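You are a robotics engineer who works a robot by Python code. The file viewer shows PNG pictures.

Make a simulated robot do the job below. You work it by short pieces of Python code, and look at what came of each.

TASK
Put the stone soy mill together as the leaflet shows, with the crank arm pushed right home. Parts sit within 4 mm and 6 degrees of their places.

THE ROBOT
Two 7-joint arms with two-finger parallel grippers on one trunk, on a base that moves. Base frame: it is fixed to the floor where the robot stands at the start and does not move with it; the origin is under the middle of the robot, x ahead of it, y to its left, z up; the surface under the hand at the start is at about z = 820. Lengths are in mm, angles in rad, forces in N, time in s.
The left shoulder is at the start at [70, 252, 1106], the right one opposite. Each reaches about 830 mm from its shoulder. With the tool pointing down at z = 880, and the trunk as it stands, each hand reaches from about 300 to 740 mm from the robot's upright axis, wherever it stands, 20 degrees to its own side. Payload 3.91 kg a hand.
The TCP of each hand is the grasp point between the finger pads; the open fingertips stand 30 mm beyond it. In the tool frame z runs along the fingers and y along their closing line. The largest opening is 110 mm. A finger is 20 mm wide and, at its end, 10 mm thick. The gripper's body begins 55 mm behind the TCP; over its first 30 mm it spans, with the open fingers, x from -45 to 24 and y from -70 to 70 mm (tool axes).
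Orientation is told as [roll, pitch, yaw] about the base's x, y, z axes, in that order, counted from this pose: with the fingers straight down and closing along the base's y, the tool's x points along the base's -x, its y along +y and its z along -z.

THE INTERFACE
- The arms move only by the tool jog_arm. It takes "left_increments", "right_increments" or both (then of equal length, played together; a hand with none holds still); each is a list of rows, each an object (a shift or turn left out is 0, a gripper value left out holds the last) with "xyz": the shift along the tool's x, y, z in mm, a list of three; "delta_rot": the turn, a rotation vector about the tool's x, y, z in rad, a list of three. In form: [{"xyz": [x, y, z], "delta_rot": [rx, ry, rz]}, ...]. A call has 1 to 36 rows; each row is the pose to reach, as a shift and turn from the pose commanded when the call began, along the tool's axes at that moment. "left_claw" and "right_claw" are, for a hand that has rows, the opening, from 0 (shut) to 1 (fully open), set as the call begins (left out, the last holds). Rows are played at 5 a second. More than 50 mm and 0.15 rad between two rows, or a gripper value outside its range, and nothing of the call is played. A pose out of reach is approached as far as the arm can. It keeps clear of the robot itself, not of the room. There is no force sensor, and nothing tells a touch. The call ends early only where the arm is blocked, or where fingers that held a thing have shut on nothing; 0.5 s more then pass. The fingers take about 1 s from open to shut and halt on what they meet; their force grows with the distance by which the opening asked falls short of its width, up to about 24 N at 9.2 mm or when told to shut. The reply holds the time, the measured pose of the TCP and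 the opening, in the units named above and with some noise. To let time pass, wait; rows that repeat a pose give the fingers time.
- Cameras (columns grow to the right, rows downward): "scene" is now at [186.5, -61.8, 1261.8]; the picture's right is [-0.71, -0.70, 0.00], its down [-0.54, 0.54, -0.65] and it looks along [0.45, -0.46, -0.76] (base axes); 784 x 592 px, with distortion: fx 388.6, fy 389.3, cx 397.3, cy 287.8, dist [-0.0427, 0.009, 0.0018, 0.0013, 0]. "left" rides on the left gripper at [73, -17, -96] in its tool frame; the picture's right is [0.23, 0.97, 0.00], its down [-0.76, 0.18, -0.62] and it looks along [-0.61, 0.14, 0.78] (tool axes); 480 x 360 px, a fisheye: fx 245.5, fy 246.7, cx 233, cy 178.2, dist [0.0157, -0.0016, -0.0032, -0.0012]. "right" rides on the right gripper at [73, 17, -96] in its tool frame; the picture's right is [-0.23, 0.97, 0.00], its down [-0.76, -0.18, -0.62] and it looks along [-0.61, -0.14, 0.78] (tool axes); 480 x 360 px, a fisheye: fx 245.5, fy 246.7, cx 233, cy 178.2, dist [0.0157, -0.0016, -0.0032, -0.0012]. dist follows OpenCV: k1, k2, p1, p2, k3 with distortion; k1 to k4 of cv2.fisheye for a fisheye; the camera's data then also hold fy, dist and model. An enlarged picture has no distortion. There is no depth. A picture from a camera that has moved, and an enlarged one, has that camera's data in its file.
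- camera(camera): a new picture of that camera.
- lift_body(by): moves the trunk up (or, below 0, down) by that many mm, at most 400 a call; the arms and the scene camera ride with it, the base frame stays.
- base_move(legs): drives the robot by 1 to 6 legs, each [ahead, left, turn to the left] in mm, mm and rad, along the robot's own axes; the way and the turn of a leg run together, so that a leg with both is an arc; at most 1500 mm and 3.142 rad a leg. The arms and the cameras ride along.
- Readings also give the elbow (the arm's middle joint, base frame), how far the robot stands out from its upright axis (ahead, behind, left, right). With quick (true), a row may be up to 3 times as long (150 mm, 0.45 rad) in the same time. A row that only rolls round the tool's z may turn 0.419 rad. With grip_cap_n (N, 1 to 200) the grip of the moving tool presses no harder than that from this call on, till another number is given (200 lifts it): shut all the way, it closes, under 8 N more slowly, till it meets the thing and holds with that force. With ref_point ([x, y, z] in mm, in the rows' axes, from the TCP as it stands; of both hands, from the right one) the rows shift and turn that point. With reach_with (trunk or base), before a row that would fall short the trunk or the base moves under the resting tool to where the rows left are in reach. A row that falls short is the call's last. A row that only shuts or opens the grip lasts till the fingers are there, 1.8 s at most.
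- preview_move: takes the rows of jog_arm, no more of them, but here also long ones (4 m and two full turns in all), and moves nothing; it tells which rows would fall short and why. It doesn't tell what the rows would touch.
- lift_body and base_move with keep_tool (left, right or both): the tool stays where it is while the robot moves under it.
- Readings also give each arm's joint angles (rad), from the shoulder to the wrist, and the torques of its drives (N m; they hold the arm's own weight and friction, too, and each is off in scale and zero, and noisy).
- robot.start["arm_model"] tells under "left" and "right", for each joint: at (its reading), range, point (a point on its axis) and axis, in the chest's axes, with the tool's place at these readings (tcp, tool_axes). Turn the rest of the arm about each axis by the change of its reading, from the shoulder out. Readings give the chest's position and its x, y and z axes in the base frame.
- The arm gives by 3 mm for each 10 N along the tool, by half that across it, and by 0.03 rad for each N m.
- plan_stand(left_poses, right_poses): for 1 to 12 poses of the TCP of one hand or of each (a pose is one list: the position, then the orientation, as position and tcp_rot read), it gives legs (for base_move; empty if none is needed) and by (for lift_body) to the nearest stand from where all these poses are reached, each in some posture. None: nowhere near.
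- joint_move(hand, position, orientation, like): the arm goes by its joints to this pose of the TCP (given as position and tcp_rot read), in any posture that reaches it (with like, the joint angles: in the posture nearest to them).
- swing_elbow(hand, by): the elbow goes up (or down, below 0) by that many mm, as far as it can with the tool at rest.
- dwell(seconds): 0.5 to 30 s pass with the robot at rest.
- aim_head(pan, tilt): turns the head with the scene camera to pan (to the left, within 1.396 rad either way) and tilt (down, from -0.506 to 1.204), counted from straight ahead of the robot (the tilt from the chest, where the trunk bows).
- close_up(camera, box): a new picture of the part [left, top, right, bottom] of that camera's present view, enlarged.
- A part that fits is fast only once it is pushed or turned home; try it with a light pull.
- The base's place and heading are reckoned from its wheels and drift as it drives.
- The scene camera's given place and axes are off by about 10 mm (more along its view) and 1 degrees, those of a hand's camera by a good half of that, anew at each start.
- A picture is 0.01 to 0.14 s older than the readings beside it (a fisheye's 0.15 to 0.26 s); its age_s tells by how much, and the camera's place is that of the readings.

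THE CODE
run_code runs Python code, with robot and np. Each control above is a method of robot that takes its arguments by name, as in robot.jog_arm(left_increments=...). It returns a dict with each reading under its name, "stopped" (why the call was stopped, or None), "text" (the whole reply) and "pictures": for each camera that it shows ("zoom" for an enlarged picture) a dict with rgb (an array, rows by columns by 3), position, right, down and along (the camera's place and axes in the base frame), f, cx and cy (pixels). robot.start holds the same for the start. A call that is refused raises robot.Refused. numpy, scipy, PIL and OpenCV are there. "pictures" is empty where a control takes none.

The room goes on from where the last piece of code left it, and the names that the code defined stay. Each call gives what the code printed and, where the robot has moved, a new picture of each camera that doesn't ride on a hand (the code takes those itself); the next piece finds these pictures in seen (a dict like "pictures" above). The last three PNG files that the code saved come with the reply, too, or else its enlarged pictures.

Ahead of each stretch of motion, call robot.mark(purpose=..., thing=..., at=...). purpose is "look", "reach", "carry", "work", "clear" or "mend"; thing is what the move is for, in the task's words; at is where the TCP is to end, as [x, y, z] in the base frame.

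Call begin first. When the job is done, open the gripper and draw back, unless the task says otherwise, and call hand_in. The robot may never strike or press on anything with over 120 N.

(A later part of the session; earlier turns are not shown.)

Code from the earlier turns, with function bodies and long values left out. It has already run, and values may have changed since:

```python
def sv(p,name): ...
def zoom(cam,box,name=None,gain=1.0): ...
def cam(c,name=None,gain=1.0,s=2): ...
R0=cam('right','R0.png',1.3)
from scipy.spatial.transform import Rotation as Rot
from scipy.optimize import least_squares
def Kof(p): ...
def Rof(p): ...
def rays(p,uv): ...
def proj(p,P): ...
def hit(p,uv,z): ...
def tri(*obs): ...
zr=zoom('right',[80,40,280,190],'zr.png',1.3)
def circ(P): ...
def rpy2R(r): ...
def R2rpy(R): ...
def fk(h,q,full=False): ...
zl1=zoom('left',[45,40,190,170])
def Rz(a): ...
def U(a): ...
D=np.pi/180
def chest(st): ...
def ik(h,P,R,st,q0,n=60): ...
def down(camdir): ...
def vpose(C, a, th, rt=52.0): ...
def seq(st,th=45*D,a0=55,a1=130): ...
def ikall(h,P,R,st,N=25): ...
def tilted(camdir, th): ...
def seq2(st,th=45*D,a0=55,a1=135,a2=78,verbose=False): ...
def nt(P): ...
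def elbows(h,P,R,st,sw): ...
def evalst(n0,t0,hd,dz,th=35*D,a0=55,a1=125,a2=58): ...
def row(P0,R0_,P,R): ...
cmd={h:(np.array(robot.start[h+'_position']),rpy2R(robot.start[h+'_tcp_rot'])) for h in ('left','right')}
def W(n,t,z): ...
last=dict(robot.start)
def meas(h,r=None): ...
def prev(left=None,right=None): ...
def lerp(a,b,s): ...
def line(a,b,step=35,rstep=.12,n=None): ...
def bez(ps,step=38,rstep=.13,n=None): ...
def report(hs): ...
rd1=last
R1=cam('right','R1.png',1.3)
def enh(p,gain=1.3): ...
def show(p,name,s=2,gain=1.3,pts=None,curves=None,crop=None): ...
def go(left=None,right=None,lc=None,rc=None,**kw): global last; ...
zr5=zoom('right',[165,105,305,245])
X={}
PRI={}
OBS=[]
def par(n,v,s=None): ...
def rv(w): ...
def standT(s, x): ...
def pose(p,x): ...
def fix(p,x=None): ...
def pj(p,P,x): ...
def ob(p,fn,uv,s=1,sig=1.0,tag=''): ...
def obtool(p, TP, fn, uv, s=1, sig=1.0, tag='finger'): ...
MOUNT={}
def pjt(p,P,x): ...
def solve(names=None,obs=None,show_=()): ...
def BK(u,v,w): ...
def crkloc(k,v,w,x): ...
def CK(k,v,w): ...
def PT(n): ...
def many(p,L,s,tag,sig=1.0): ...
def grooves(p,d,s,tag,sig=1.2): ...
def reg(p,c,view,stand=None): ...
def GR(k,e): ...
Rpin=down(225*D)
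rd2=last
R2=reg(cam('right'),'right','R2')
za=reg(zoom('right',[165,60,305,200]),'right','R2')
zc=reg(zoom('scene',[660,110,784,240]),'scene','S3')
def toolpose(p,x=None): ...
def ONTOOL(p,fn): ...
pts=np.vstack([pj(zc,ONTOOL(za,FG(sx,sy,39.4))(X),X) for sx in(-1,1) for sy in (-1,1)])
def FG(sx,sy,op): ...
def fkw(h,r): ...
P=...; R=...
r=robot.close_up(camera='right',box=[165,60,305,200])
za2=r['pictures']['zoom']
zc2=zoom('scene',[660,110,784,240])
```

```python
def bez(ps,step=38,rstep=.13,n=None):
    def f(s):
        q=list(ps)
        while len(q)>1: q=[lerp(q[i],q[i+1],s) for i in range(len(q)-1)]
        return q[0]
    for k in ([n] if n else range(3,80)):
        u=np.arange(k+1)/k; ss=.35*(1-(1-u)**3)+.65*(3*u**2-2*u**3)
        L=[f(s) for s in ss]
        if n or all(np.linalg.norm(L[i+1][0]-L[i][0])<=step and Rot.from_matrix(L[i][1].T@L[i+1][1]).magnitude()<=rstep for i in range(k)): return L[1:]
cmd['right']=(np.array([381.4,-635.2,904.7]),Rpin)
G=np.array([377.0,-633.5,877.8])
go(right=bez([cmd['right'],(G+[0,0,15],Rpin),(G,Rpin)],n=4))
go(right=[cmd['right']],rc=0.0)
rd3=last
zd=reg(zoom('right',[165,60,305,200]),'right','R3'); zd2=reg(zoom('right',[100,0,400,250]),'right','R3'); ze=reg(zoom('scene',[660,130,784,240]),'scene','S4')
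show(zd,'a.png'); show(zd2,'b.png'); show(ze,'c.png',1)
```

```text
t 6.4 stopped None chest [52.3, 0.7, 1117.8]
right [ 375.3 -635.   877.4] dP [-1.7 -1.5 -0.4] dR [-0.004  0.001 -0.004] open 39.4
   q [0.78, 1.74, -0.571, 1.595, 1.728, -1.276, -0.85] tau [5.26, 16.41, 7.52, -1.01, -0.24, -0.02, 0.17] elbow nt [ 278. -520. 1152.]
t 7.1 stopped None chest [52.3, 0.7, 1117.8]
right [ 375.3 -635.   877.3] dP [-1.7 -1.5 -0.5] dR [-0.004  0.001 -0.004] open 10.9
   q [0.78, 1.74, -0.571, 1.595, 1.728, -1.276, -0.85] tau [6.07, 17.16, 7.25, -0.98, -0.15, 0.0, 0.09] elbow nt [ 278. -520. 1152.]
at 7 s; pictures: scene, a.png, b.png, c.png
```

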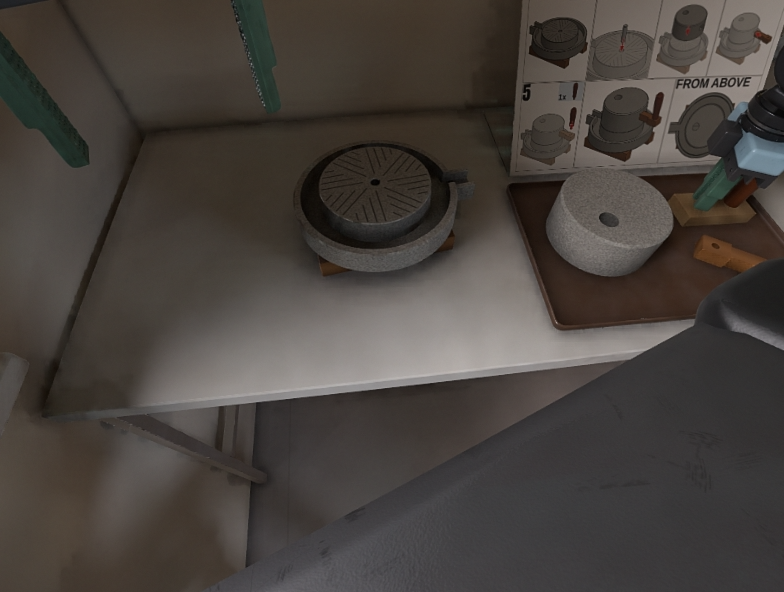

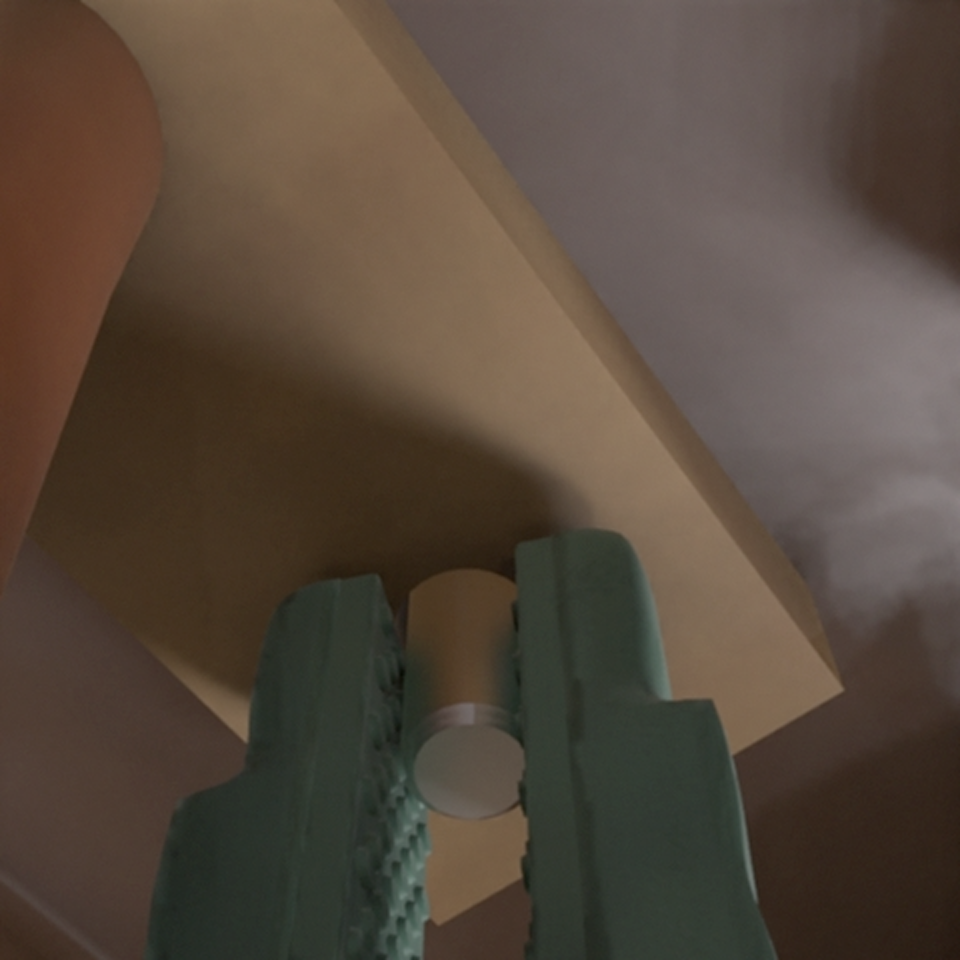

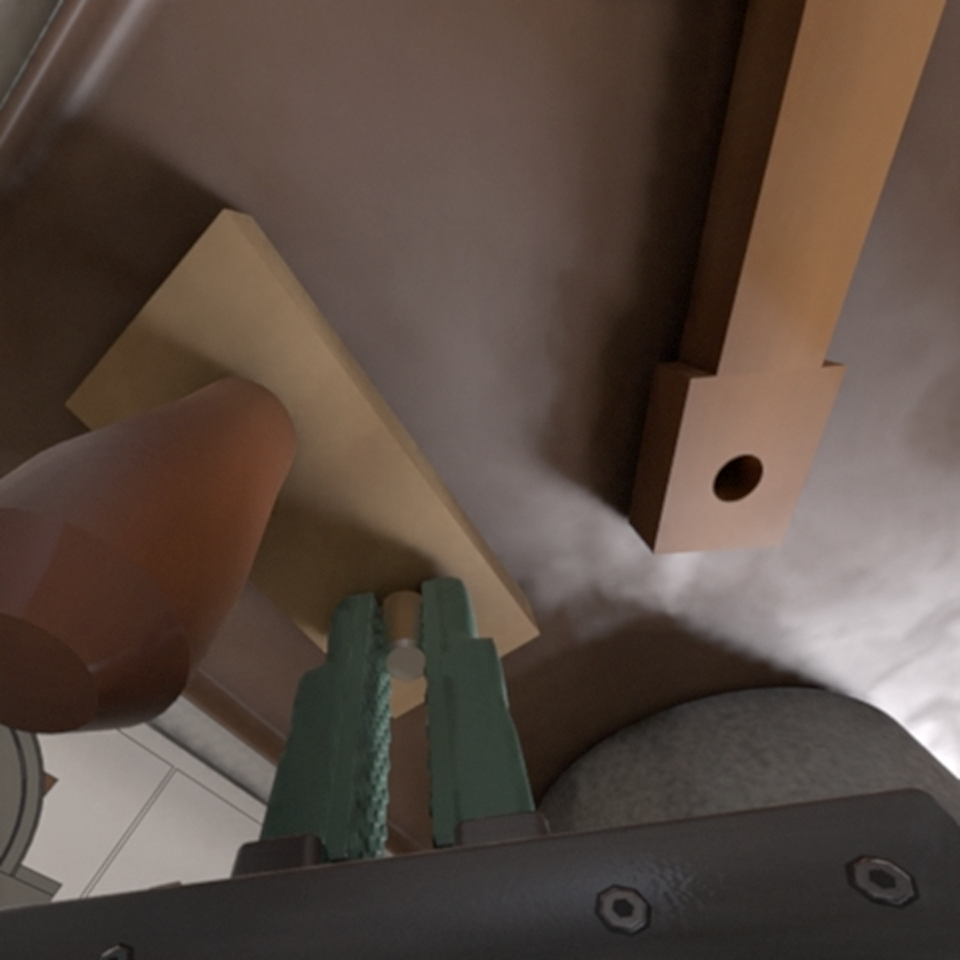

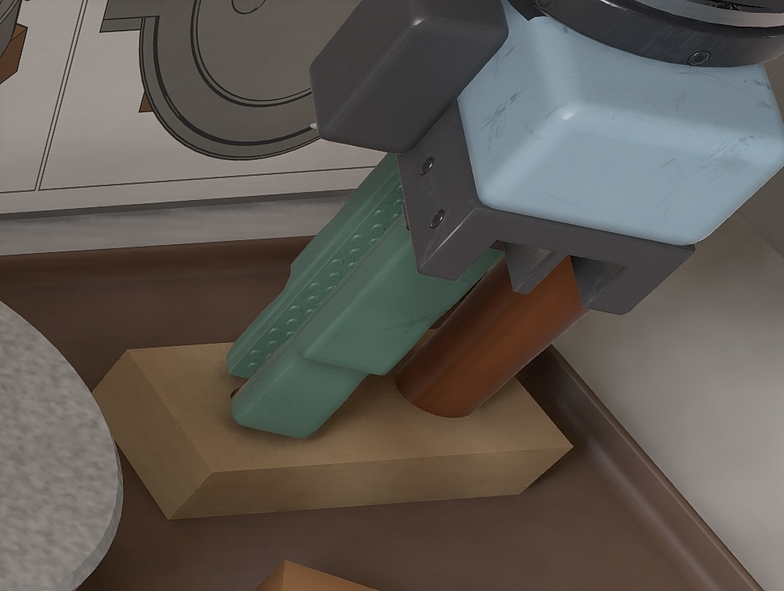

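```python
OBS[:]=[o for o in OBS if o[0]!='zcf']
PRI['v_R2']=(np.zeros(6),np.array([2,2,2,.003,.003,.003])); PRI['v_R1']=(np.zeros(6),np.array([1.2,1.2,1.2,.002,.002,.002]))
many(zd2,[(BK(-1,-1,1),(225,209)),(BK(-1,1,1),(65,404)),(CK('o',1,1),(655,554)),(CK('o',-1,1),(783,544)),(CK('i',1,1),(691,378)),(CK('i',-1,1),(845,365)),(CK('i',1,0),(660,363)),(CK('h',0,1),(738,478.5))],2,'zd2')
many(zd,[(BK(1,-1,1),(845,689)),(BK(1,1,1),(437,925))],2,'zd')
obtool(zd,None,FG(1,-1,10.9),(377,573),2,1.5); obtool(zd,None,FG(1,1,10.9),(514,543),2,1.5)
many(ze,[(BK(1,1,1),(128,349)),(BK(1,-1,1),(212,472)),(BK(-1,-1,1),(573,446)),(BK(1,-1,0),(169,519)),(BK(-1,-1,0),(521,494))],1,'ze',1.3)
many(ze,[(ONTOOL(zd,FG(-1,-1,10.9)),(229,373))],1,'zef',1.3)
solve(show_=('cam_scene','cam_right','zt','pin','mill','fing','v_R0','v_R1','v_R2','v_R3'))
for p in (R0,R1,R2,zd): P,R=toolpose(p); print(P,R2rpy(R))
print('pin in tool',R.T@(X['pin']-P))
Rm=down(212*D)
H=np.array([570,-186,985.])
path=bez([cmd['right'],(G+[0,0,45],Rpin)],n=3)
path=[(G+[0,0,dz],Rpin) for dz in (6,20,42)]
path+=bez([path[-1],(G+[0,0,135],Rpin),(np.array([480,-400,1020.]),Rm),(H,Rm)],step=42)[1:]
print(len(path),prev(right=path)); print(np.array([p[0] for p in path]).round())
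```

```text
{'zr4': (12, 0.54), 'zr1': (32, 0.45), 'zp': (34, 0.59), 'zp1': (30, 0.7), 'zr8': (16, 0.28), 'zr7': (8, 0.44), 'lb': (8, 0.94), 'zr': (4, 0.54), 'zr6': (2, 0.11), 'zs': (4, 0.1), 'zb1': (32, 0.43), 'z3': (32, 0.53), 'zl1': (20, 0.3), 'za': (6, 0.33), 'zb_2': (26, 0.49), 'zc': (10, 0.39), 'finger': (16, 0.51), 'zd2': (16, 0.62), 'zd': (4, 0.44), 'ze': (10, 0.42), 'zef': (2, 0.15)}
cam_scene [-4.2238 -5.3941 -7.1981  0.0027  0.0061 -0.0027] +- [1.584 1.504 2.034 0.002 0.002 0.002]
cam_right [ 0.4151 -3.195   6.6188  0.0118 -0.0056 -0.0057] +- [0.353 0.464 0.706 0.002 0.002 0.002]
v_R0 [-0.26  0.46 -0.28 -0.   -0.    0.  ] +- [0.67  0.664 0.717 0.001 0.001 0.001]
v_R1 [ 1.22 -0.4   0.95  0.   -0.    0.  ] +- [0.666 0.64  0.637 0.002 0.002 0.001]
zt [824.2] +- [0.873]
pin [ 377.06 -632.93  864.97] +- [0.65  0.654 0.892]
mill [ 573.3  -181.71  898.7  -101.13] +- [3.897 2.025 4.347 0.232]
fing [ 9.78  0.65 30.02  1.  ] +- [0.145 0.181 0.494 0.009]
v_R2 [-0.2   2.59 -3.37 -0.    0.   -0.  ] +- [0.712 0.689 0.643 0.002 0.002 0.002]
v_R3 [-0.   -0.59  0.79  0.    0.   -0.  ] +- [0.621 0.624 0.611 0.001 0.001 0.001]
[ 278.835 -412.698 1165.671] [-0.001 -0.001  0.003]
[ 370.114 -615.942 1000.76 ] [-0.001  0.139  0.784]
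[ 381.2   -634.749  908.943] [-0.002  0.003  0.785]
[ 376.25  -632.943  877.901] [-0.005  0.004  0.785]
pin in tool [-0.635 -0.495 12.928]
21 every row is in reach
[[ 377. -634.  884.]
 [ 377. -634.  898.]
 [ 377. -634.  920.]
 [ 381. -624.  950.]
 [ 387. -611.  963.]
 [ 395. -593.  974.]
 [ 405. -570.  984.]
 [ 417. -541.  992.]
 [ 431. -509.  998.]
 [ 447. -474. 1002.]
 [ 463. -437. 1004.]
 [ 479. -399. 1004.]
 [ 495. -362. 1003.]
 [ 511. -326. 1001.]
 [ 525. -292.  999.]
 [ 538. -262.  996.]
 [ 549. -236.  992.]
 [ 558. -215.  989.]
 [ 564. -199.  987.]
 [ 569. -189.  986.]
 [ 570. -186.  985.]]
at 7 s; pictures: scene
```

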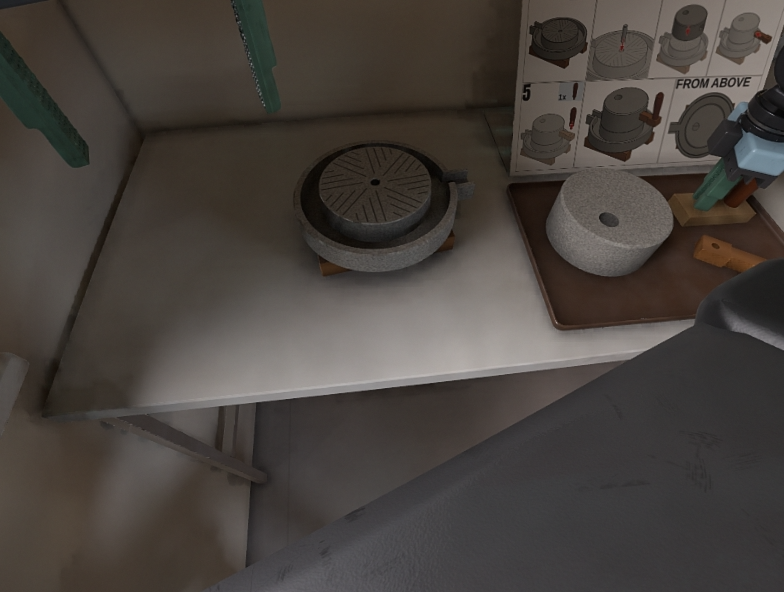

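```python
robot.mark(purpose='carry',thing='steel pivot pin',at=[573,-182,932])
H=np.array([573,-182,975.])
path=[(G+[0,0,dz],Rpin) for dz in (6,20,42)]
path+=bez([path[-1],(G+[0,0,135],Rpin),(np.array([500,-340,1030.]),Rm),(H,Rm)],step=42)[1:]
go(right=path); rd4=last
zg=reg(zoom('right',[110,30,350,260]),'right','R4'); zg2=reg(zoom('right',[185,85,275,175]),'right','R4'); zh=reg(zoom('scene',[305,110,445,230]),'scene','S5'); zi=reg(zoom('left',[45,40,190,170]),'left','L1')
show(zg,'a.png',2,1.6); show(zg2,'b.png',2,1.6); show(zh,'c.png',1,1.6)
```

```text
t 13.9 stopped None chest [52.4, 0.7, 1117.6]
right [ 572.  -181.2  972.1] dP [-1.   0.8 -2.9] dR [0.    0.001 0.002] open 10.9
   q [2.114, 0.569, -1.452, 1.492, 1.588, -1.71, 0.368] tau [17.7, -0.37, 7.78, 0.21, -0.2, 0.05, 0.13] elbow nt [ 481. -255. 1122.]
at 14 s; pictures: scene, a.png, b.png, c.png
```

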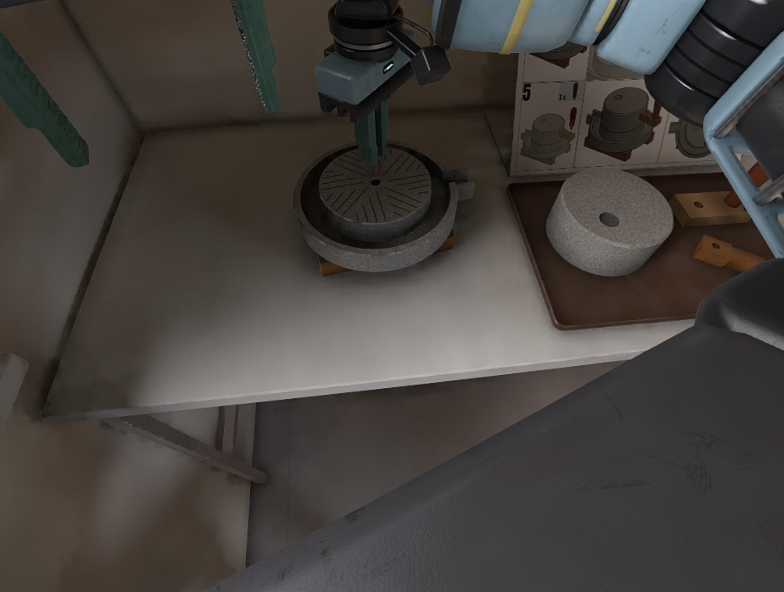

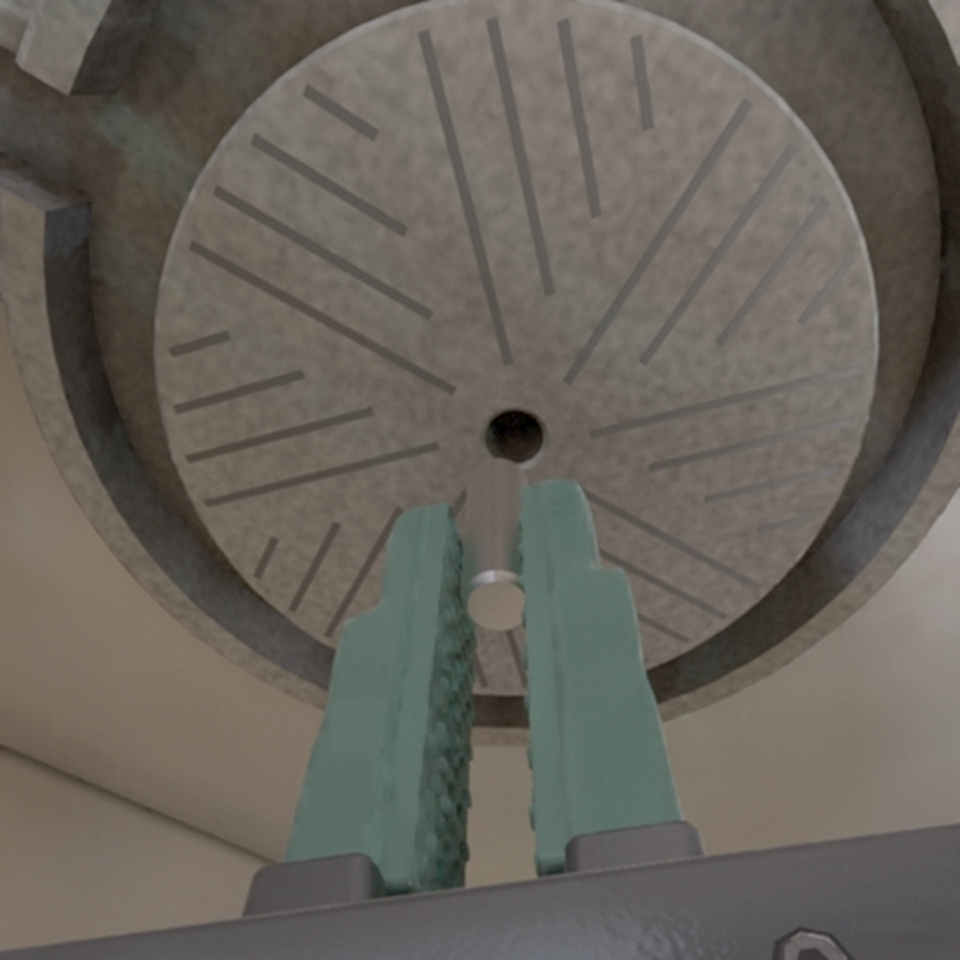

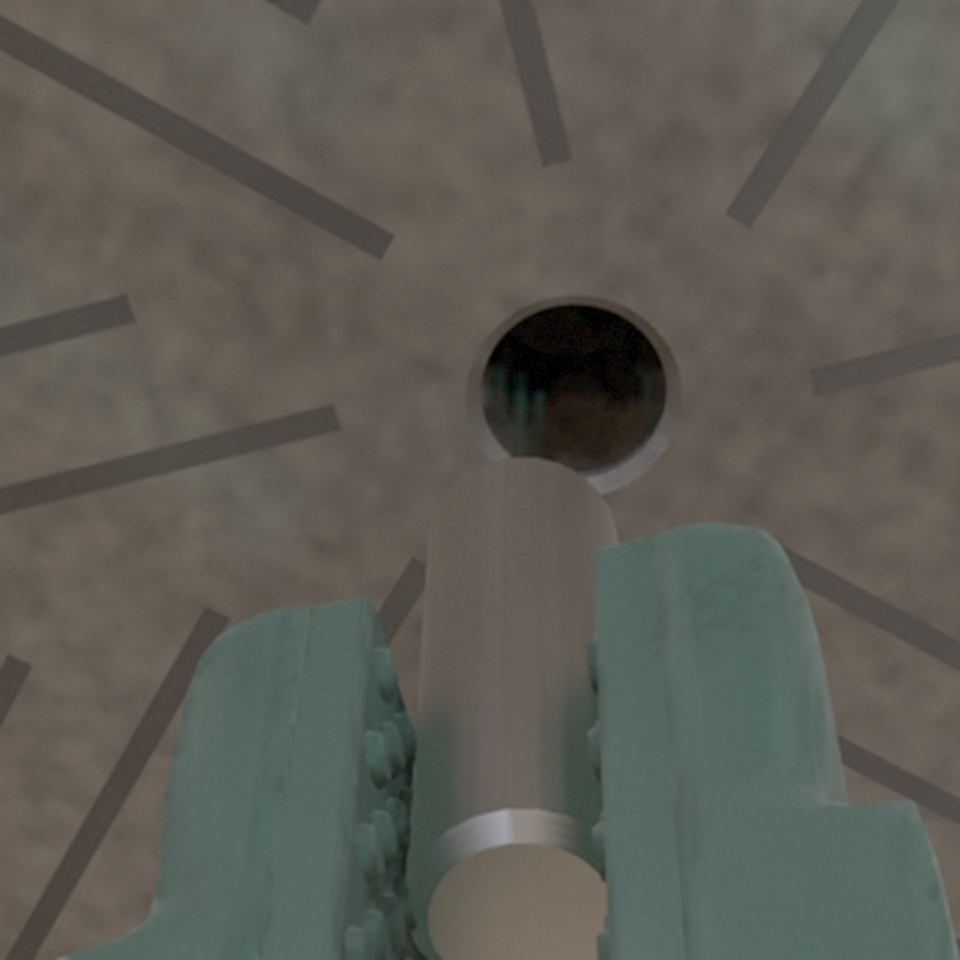

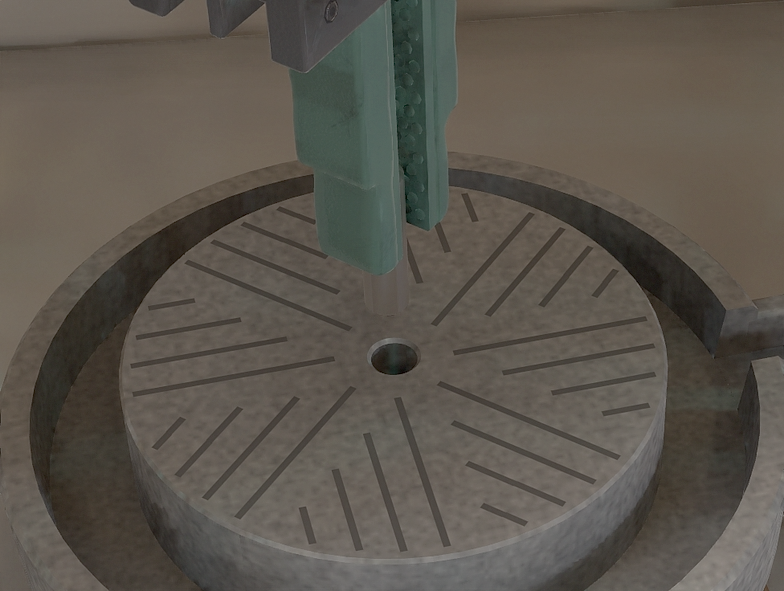

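```python
grooves(zg,{0:((455,391),(191,244)),1:((437,446),(206,503)),7:((508,364),(423,32)),6:((567,382),(748,102)),5:((591,434),(858,373)),2:(None,(328,636)),4:(None,(759,586))},2,'zg')
grooves(zg2,{0:((388,248),None),1:((337,417),None),7:((557,163),None),6:((738,221),None),5:((813,383),None)},2,'zg2')
grooves(zh,{0:((454,353),(647,319)),1:((434,325),(531,213)),3:((350,328),(187,262)),4:((334,358.5),(133,394)),5:((353,388),(237,517)),6:((398,398),(447,546)),7:((440,384),(619,457))},1,'zh')
many(zh,[(ONTOOL(zg,FG(1,-1,10.9)),(429,231))],1,'zef',1.3)
solve(show_=('cam_scene','cam_right','cam_left','zt','pin','mill','grv','fing','v_R4'))
P,R=toolpose(zg); print(P,R2rpy(R)); print('hole in tool',R.T@(X['mill'][:3]-P),'world',X['mill'][:3]-P)
def ring(C,r,R=np.eye(3),n=60,a0=0,a1=360):
    a=np.linspace(a0,a1,n)*D; return np.array(C)+(np.c_[np.cos(a),np.sin(a),0*a]*r)@R.T
top=hit(fix(zg),(495/2,606/2),P[2]-12.9); pt=R.T@(top-P); print('pin top in tool',pt)
cv=[ring(P+R@[pt[0],pt[1],z],r,R) for z,r in ((12.9,5),(51.9,6),(52.9,5))]+[ring(X['mill'][:3],8)]
show(zg2,'a.png',2,1.6,curves=[pj(zg2,c_,X) for c_ in cv]); show(zh,'b.png',4,1.8,curves=[pj(zh,c_,X) for c_ in cv],crop=[300,210,490,400])
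```

```text
{'zr4': (12, 0.54), 'zr1': (32, 0.48), 'zp': (34, 0.6), 'zp1': (30, 0.76), 'zr8': (16, 0.27), 'zr7': (8, 0.47), 'lb': (8, 0.89), 'zr': (4, 0.59), 'zr6': (2, 0.14), 'zs': (4, 0.13), 'zb1': (32, 0.51), 'z3': (32, 0.64), 'zl1': (20, 0.43), 'za': (6, 0.36), 'zb_2': (26, 0.48), 'zc': (10, 0.36), 'finger': (16, 0.57), 'zd2': (16, 0.64), 'zd': (4, 0.52), 'ze': (10, 0.45), 'zef': (4, 2.48), 'zg': (24, 3.49), 'zg2': (10, 0.69), 'zh': (28, 0.48)}
cam_scene [-6.6873 -6.5628 -9.2816  0.0021  0.0069 -0.0003] +- [1.289 1.198 1.701 0.002 0.002 0.002]
cam_left [ 4.5686  3.5432 -9.2285 -0.0053 -0.0029  0.0015] +- [1.013 1.084 2.653 0.005 0.004 0.004]
cam_right [ 0.4415 -3.1663  5.6219  0.0108 -0.0062 -0.0049] +- [0.337 0.455 0.639 0.002 0.002 0.002]
zt [824.22] +- [0.835]
pin [ 377.3  -633.3   865.21] +- [0.633 0.641 0.861]
mill [ 569.71 -178.53  905.13 -101.18] +- [0.829 0.683 1.088 0.161]
grv [16.19 71.41 -2.88] +- [0.085 0.258 0.085]
fing [ 9.75  0.57 30.02  1.01] +- [0.146 0.183 0.494 0.009]
v_R4 [-0.25 -0.9  -0.5   0.    0.   -0.  ] +- [0.695 0.641 0.726 0.001 0.001 0.001]
[ 573.015 -180.844  973.512] [-0.001  0.002  0.563]
hole in tool [ 1.43   3.783 68.385] world [ -3.308   2.312 -68.386]
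pin top in tool [-1.221 -0.559 12.898]
at 14 s; pictures: a.png, b.png
```

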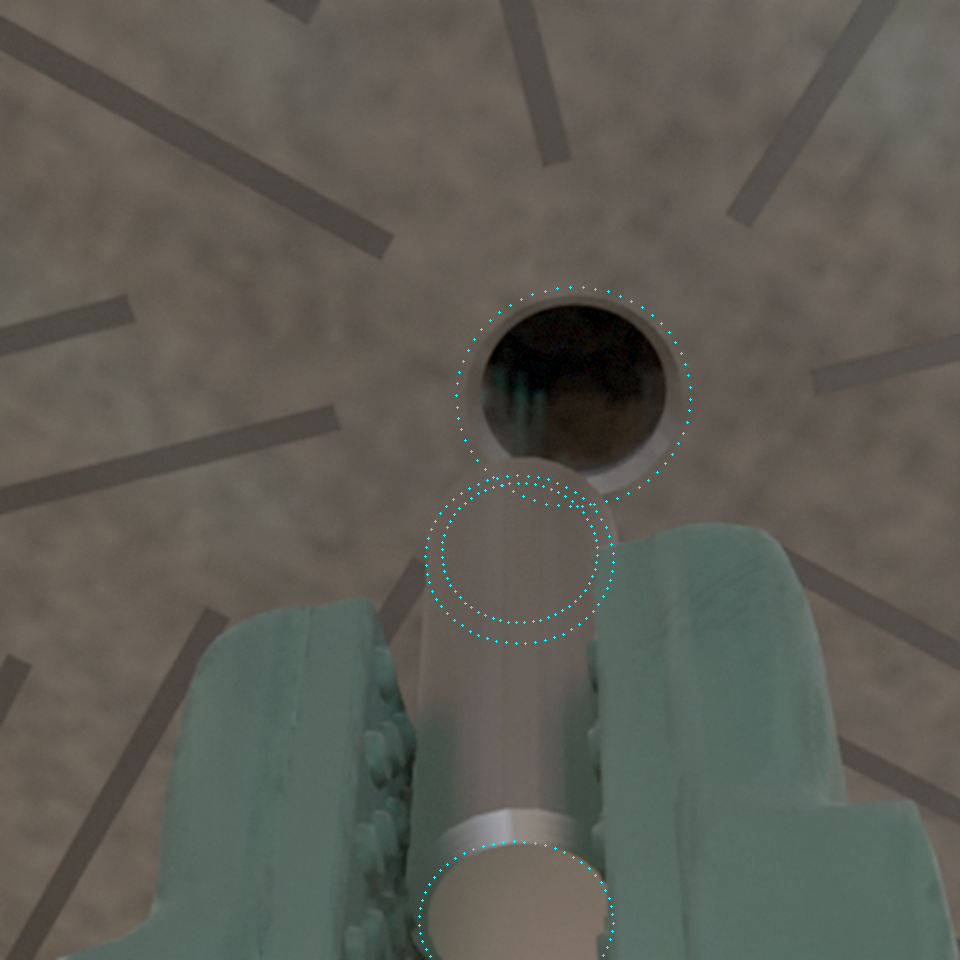

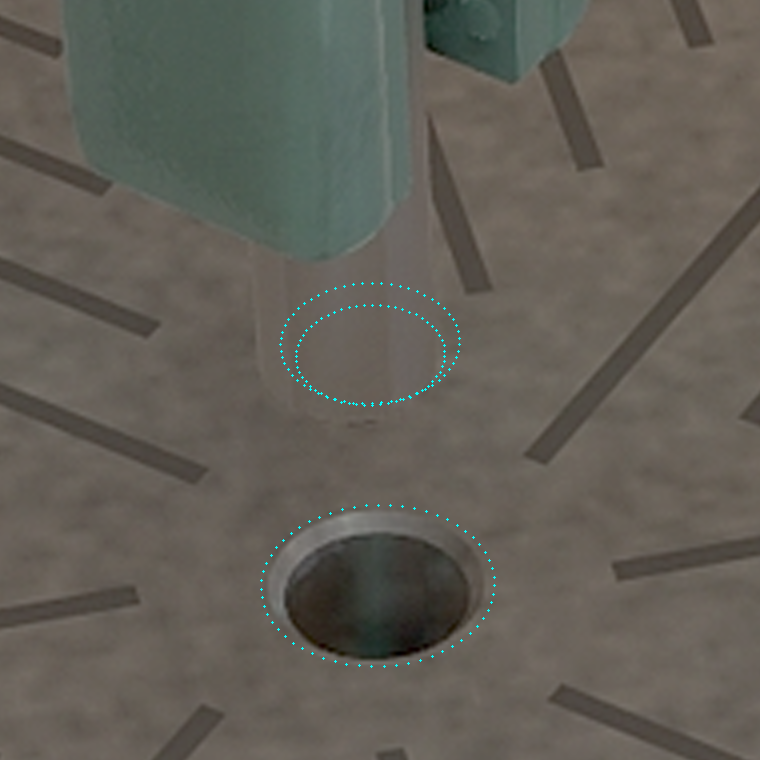

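```python
print([g(X).round(1) for t,g in OBS if t in('zg','zef')])
bad=[o for o in OBS if o[0]=='zg' and np.abs(o[1](X)).max()>5]
OBS[:]=[o for o in OBS[:-1] if o not in bad]
PRI['v_R4']=(np.zeros(6),np.array([1.5,1.5,1.5,.002,.002,.002]))
solve(show_=('cam_scene','cam_right','cam_left','zt','mill','grv','v_R4'))
P,R=toolpose(zg); print(P,R2rpy(R)); print('world',X['mill'][:3]-P)
Pm,Rr=meas('right',rd4); print(Pm,zg['position']-Rr@MOUNT['right'][0],fkw('right',rd4))
F=P+R@FG(1,-1,10.9)(X)
for dz in (0,-1,-2): print(dz,'shift since hand picture',hit(fix(zh),(428.7,230.7),F[2]+dz)-F)
print([ (p[0]-H).round(2) for p in path[-4:]])
zi2=reg(zoom('left',[65,75,145,155]),'left','L1'); show(zi2,'a.png',2,1.7)
```

```text
[array([-0.6,  0.2]), array([-0.5,  0.3]), array([0.2, 0.4]), array([ 0.3, -0.1]), array([-0.1, -0. ]), array([0.1, 0. ]), array([0.4, 0.1]), array([-0.2,  0.4]), array([0.3, 0.6]), array([-0.1,  0.2]), array([ 0.9, -1.4]), array([14.9,  8. ]), array([-0.3,  1. ]), array([ 4.9, -0.3])]
{'zr4': (12, 0.54), 'zr1': (32, 0.47), 'zp': (34, 0.59), 'zp1': (30, 0.71), 'zr8': (16, 0.27), 'zr7': (8, 0.45), 'lb': (8, 0.94), 'zr': (4, 0.54), 'zr6': (2, 0.07), 'zs': (4, 0.06), 'zb1': (32, 0.5), 'z3': (32, 0.63), 'zl1': (20, 0.41), 'za': (6, 0.34), 'zb_2': (26, 0.49), 'zc': (10, 0.37), 'finger': (16, 0.51), 'zd2': (16, 0.63), 'zd': (4, 0.43), 'ze': (10, 0.43), 'zef': (2, 0.14), 'zg': (22, 0.54), 'zg2': (10, 0.58), 'zh': (28, 0.44)}
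cam_scene [-5.3704 -5.5949 -8.5253  0.0026  0.0059 -0.002 ] +- [1.419 1.344 1.812 0.002 0.002 0.002]
cam_left [ 4.7588  3.6116 -8.4478 -0.003  -0.003   0.0004] +- [1.03  1.12  2.754 0.005 0.005 0.004]
cam_right [ 0.3688 -3.2526  6.3474  0.0111 -0.0053 -0.0056] +- [0.34  0.457 0.682 0.002 0.002 0.002]
zt [824.1] +- [0.856]
mill [ 570.27 -179.3   903.   -101.04] +- [1.439 0.99  1.762 0.173]
grv [16.28 71.7  -2.89] +- [0.105 0.368 0.086]
v_R4 [-1.27 -1.61 -0.39  0.    0.   -0.  ] +- [1.157 0.896 1.221 0.002 0.002 0.002]
[ 572.874 -181.961  972.972] [-0.001  0.002  0.563]
world [ -2.605   2.663 -69.974]
[ 572.  -181.2  972.1] [ 573.923 -180.226  973.71 ] [ 572.659 -180.544  973.648]
0 shift since hand picture [-0.256  2.76   0.   ]
-1 shift since hand picture [ 0.904  2.256 -1.   ]
-2 shift since hand picture [ 2.065  1.751 -2.   ]
[array([ -9.14, -19.92,   6.35]), array([-4.11, -8.93,  2.99]), array([-1.04, -2.26,  0.78]), array([0., 0., 0.])]
at 14 s; pictures: a.png
```

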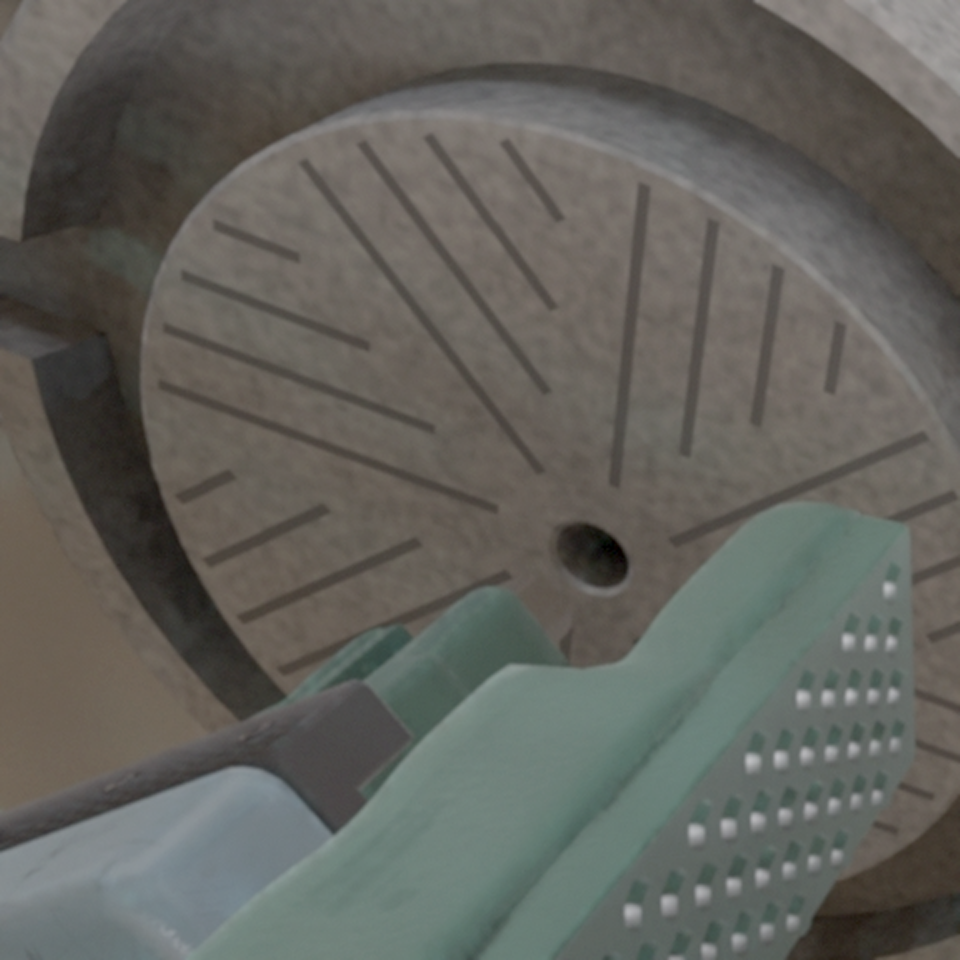

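```python
cmd['right']=(np.array([573.8,-179.7,972.1]),Rm)
G2=np.array([570.2,-179.0,958.5])
go(right=bez([cmd['right'],(G2+[0,0,6],Rm),(G2,Rm)],n=3)+[(G2-[0,0,.2],Rm)]); rd5=last
zj=reg(zoom('right',[110,30,350,260]),'right','R5'); zj2=reg(zoom('right',[185,85,275,175]),'right','R5'); zk=reg(zoom('scene',[305,110,445,230]),'scene','S6')
def gpts(x=None):
    x=x or X; return np.array([GR(k,e)(x) for k in range(8) for e in (0,1)])
show(zj,'a.png',2,1.6,pts=pj(zj,gpts(),X)); show(zj2,'b.png',2,1.6); show(zk,'c.png',4,1.8,crop=[300,210,490,400])
```

```text
t 14.9 stopped None chest [52.4, 0.7, 1117.6]
right [ 568.3 -182.2  958.8] dP [-1.9 -3.2  0.5] dR [0.    0.001 0.002] open 10.9
   q [2.091, 0.579, -1.456, 1.517, 1.573, -1.691, 0.377] tau [17.81, 0.02, 7.57, 0.64, -0.2, 0.07, 0.1] elbow nt [ 483. -259. 1113.]
at 15 s; pictures: scene, a.png, b.png, c.png
```

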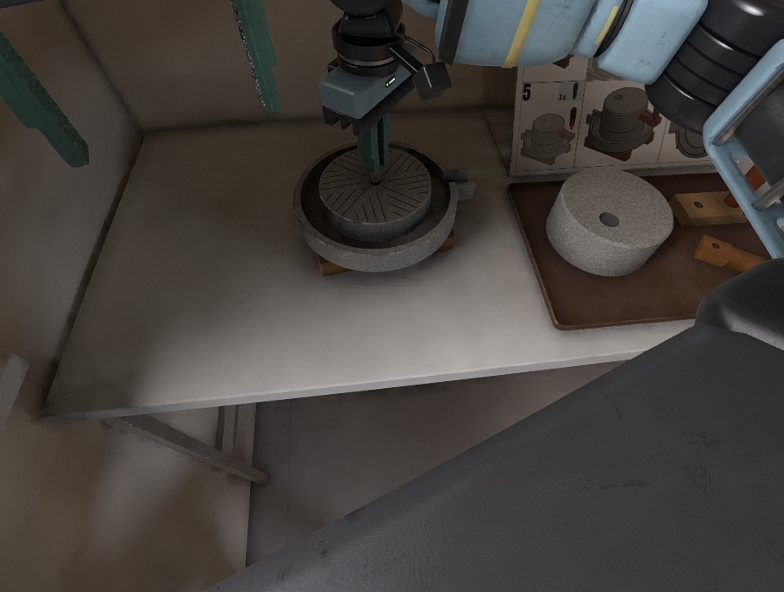

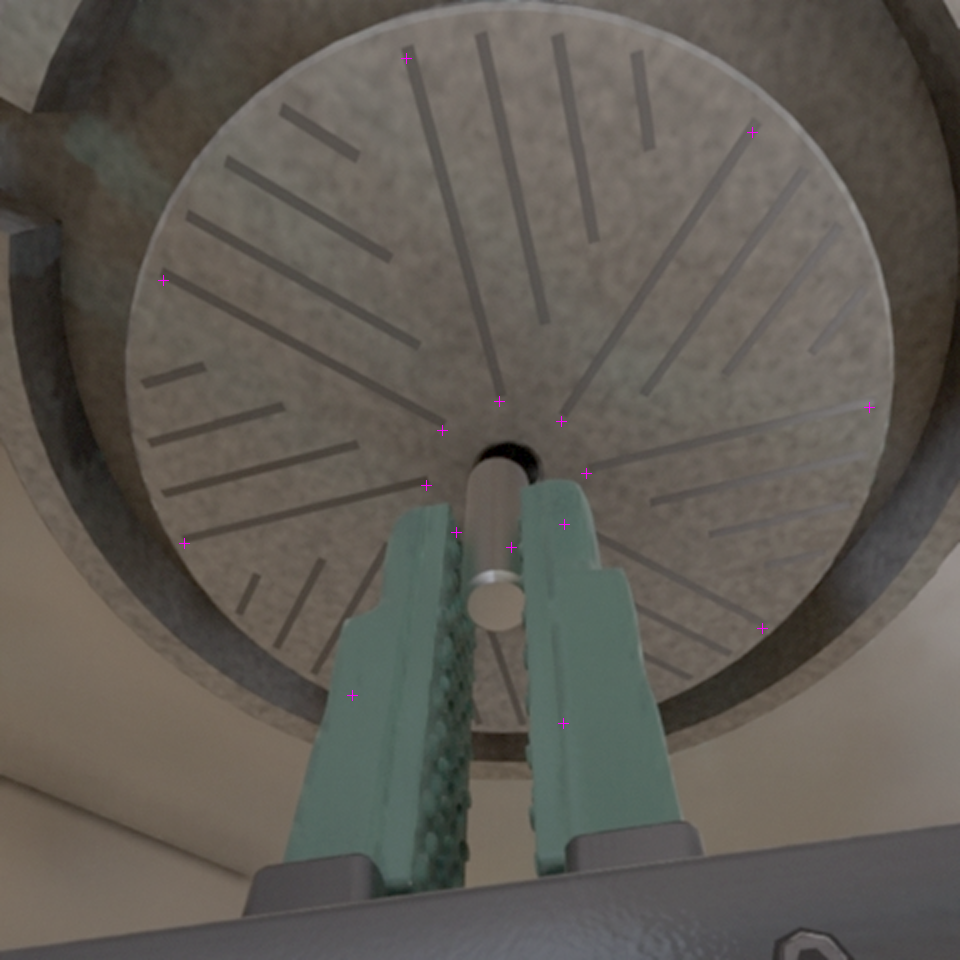

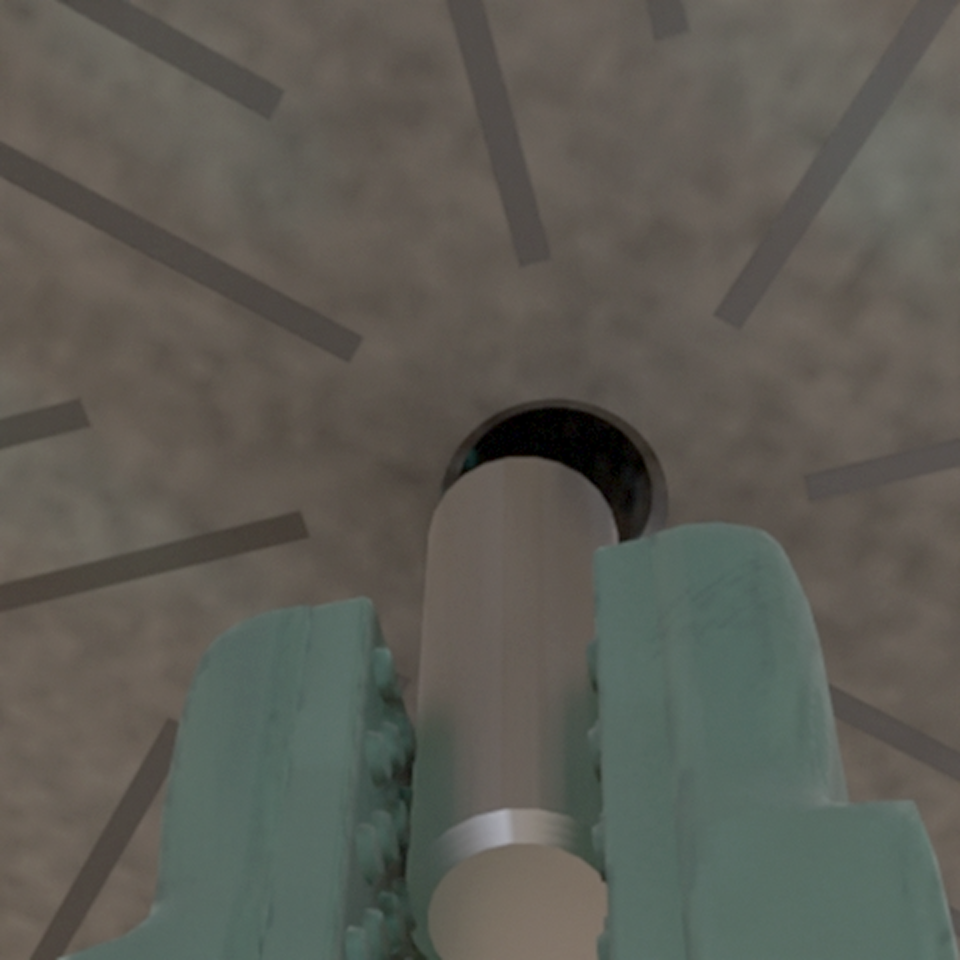

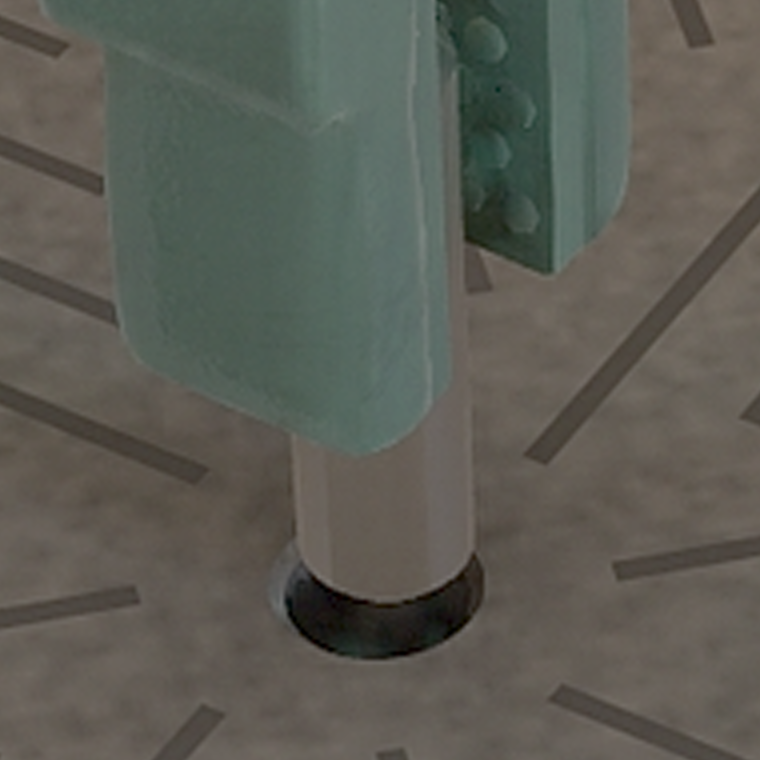

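```python
grooves(zj,{0:(None,(161,274)),1:(None,(184,539)),7:(None,(407,47)),6:(None,(756,121)),5:(None,(873,401))},2,'zj')
grooves(zj2,{0:((356,350),None),1:((305,524),None),7:((535,263),None),6:((727,322),None),5:((807,488),None)},2,'zj2')
many(zk,[(ONTOOL(zj,FG(1,-1,10.9)),(300+(554+.5)/4-.5,210+(276+.5)/4-.5))],1,'zef',1.0)
grooves(zk,{0:((454,353),(647,319)),1:((434,325),(531,213)),3:((350,328),(187,262)),4:((334,358.5),(133,394)),5:((353,388),(237,517)),6:((398,398),(447,546)),7:((440,384),(619,457))},1,'zk')
solve(show_=('cam_scene','cam_right','cam_left','zt','mill','grv','v_R5'))
P,R=toolpose(zj); print(P,R2rpy(R)); print('world',X['mill'][:3]-P,'tool',R.T@(X['mill'][:3]-P))
# pin's lower ring (r=6) from silhouette extremes
def f(v):
    c=ring(P+R@v,6,R,361); a=(pj(zj2,c,X)+.5)*2-.5; b=(pj(zk,c,X)+.5)*4-.5-[1200,840]
    return [(a[:,1].min()-457)/2,(a[:,0].min()-428)/2,(a[:,0].max()-619)/2,(b[:,1].max()-602)/4,(b[:,0].min()-297)/4,(b[:,0].max()-476)/4]
s=least_squares(f,[0,0,52.]); print(s.x,s.fun); print('needed',X['mill'][:3]-(P+R@s.x))
```

```text
{'zr4': (12, 0.55), 'zr1': (32, 0.45), 'zp': (34, 0.6), 'zp1': (30, 0.75), 'zr8': (16, 0.28), 'zr7': (8, 0.46), 'lb': (8, 0.93), 'zr': (4, 0.55), 'zr6': (2, 0.11), 'zs': (4, 0.07), 'zb1': (32, 0.52), 'z3': (32, 0.66), 'zl1': (20, 0.42), 'za': (6, 0.34), 'zb_2': (26, 0.49), 'zc': (10, 0.4), 'finger': (16, 0.55), 'zd2': (16, 0.63), 'zd': (4, 0.56), 'ze': (10, 0.44), 'zef': (4, 0.96), 'zg': (22, 0.53), 'zg2': (10, 0.44), 'zh': (28, 0.45), 'zj': (10, 0.45), 'zj2': (10, 0.6), 'zk': (28, 0.46)}
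cam_scene [-5.8827 -6.2938 -7.6429  0.0026  0.0075 -0.0011] +- [1.217 1.123 1.663 0.002 0.002 0.002]
cam_left [ 4.6561  3.8057 -8.0709 -0.001  -0.0051  0.0008] +- [1.001 1.077 2.619 0.005 0.004 0.004]
cam_right [ 0.4129 -3.1665  5.9038  0.0105 -0.0059 -0.0041] +- [0.327 0.45  0.624 0.002 0.002 0.002]
zt [824.45] +- [0.83]
mill [ 568.41 -179.25  905.23 -101.09] +- [0.742 0.623 1.001 0.143]
grv [16.11 71.19 -2.9 ] +- [0.072 0.242 0.065]
v_R5 [ 0.23  0.22  0.14 -0.   -0.    0.  ] +- [0.631 0.59  0.666 0.001 0.001 0.001]
[ 569.658 -180.843  960.527] [-0.002  0.     0.562]
world [ -1.245   1.592 -55.295] tool [ 0.181  2.118 55.291]
[-0.726 -0.121 53.18 ] [-0.694  0.914 -1.089 -0.975 -0.19  -0.989]
needed [-1.959  1.407 -2.114]
at 15 s; pictures: none, as the robot has not moved
```

```python
cmd['right']=(np.array([569.7,-180.8,960.4]),Rm)
G3=cmd['right'][0]+[-1.8,1.45,0]
def jac(h,r):
    P,T,pts,ax=fk(h,r[h+'_joint angles'],True); cR=np.array(r['chest axes']).T
    return np.r_[cR@np.cross(ax,P-pts).T/1000,cR@ax.T]
def force(h,r,r0,full=False):
    J=jac(h,r); d=np.array(r[h+'_joint torques'])-np.array(r0[h+'_joint torques']); w=1/np.array([.5,.5,.3,.3,.08,.08,.06])
    J=J if full else J[:3]
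    return -np.linalg.lstsq(J.T*w[:,None],d*w,rcond=None)[0]
go(right=[(G3-[0,0,dz],Rm) for dz in (0.3,3,8,14,19,22,23.3,23.5)]); rd6=last
print('force on hand',force('right',rd6,rd5))
zl_=reg(zoom('right',[185,85,275,175]),'right','R6'); zm=reg(zoom('scene',[305,110,445,230]),'scene','S7')
show(zl_,'b.png',2,1.6); show(zm,'c.png',4,1.8,crop=[300,230,490,420])
```

```text
t 16.6 stopped None chest [52.6, 0.6, 1117.6]
right [ 567.3 -180.2  936.3] dP [-0.6  -0.85 -0.6 ] dR [ 0.001 -0.001  0.002] open 10.9
   q [2.051, 0.585, -1.466, 1.536, 1.539, -1.658, 0.389] tau [16.71, -0.67, 7.31, 1.06, 0.31, -0.09, 0.1] elbow nt [ 480. -261. 1103.]
force on hand [ 2.561 -0.841  0.813]
at 17 s; pictures: scene, b.png, c.png
```

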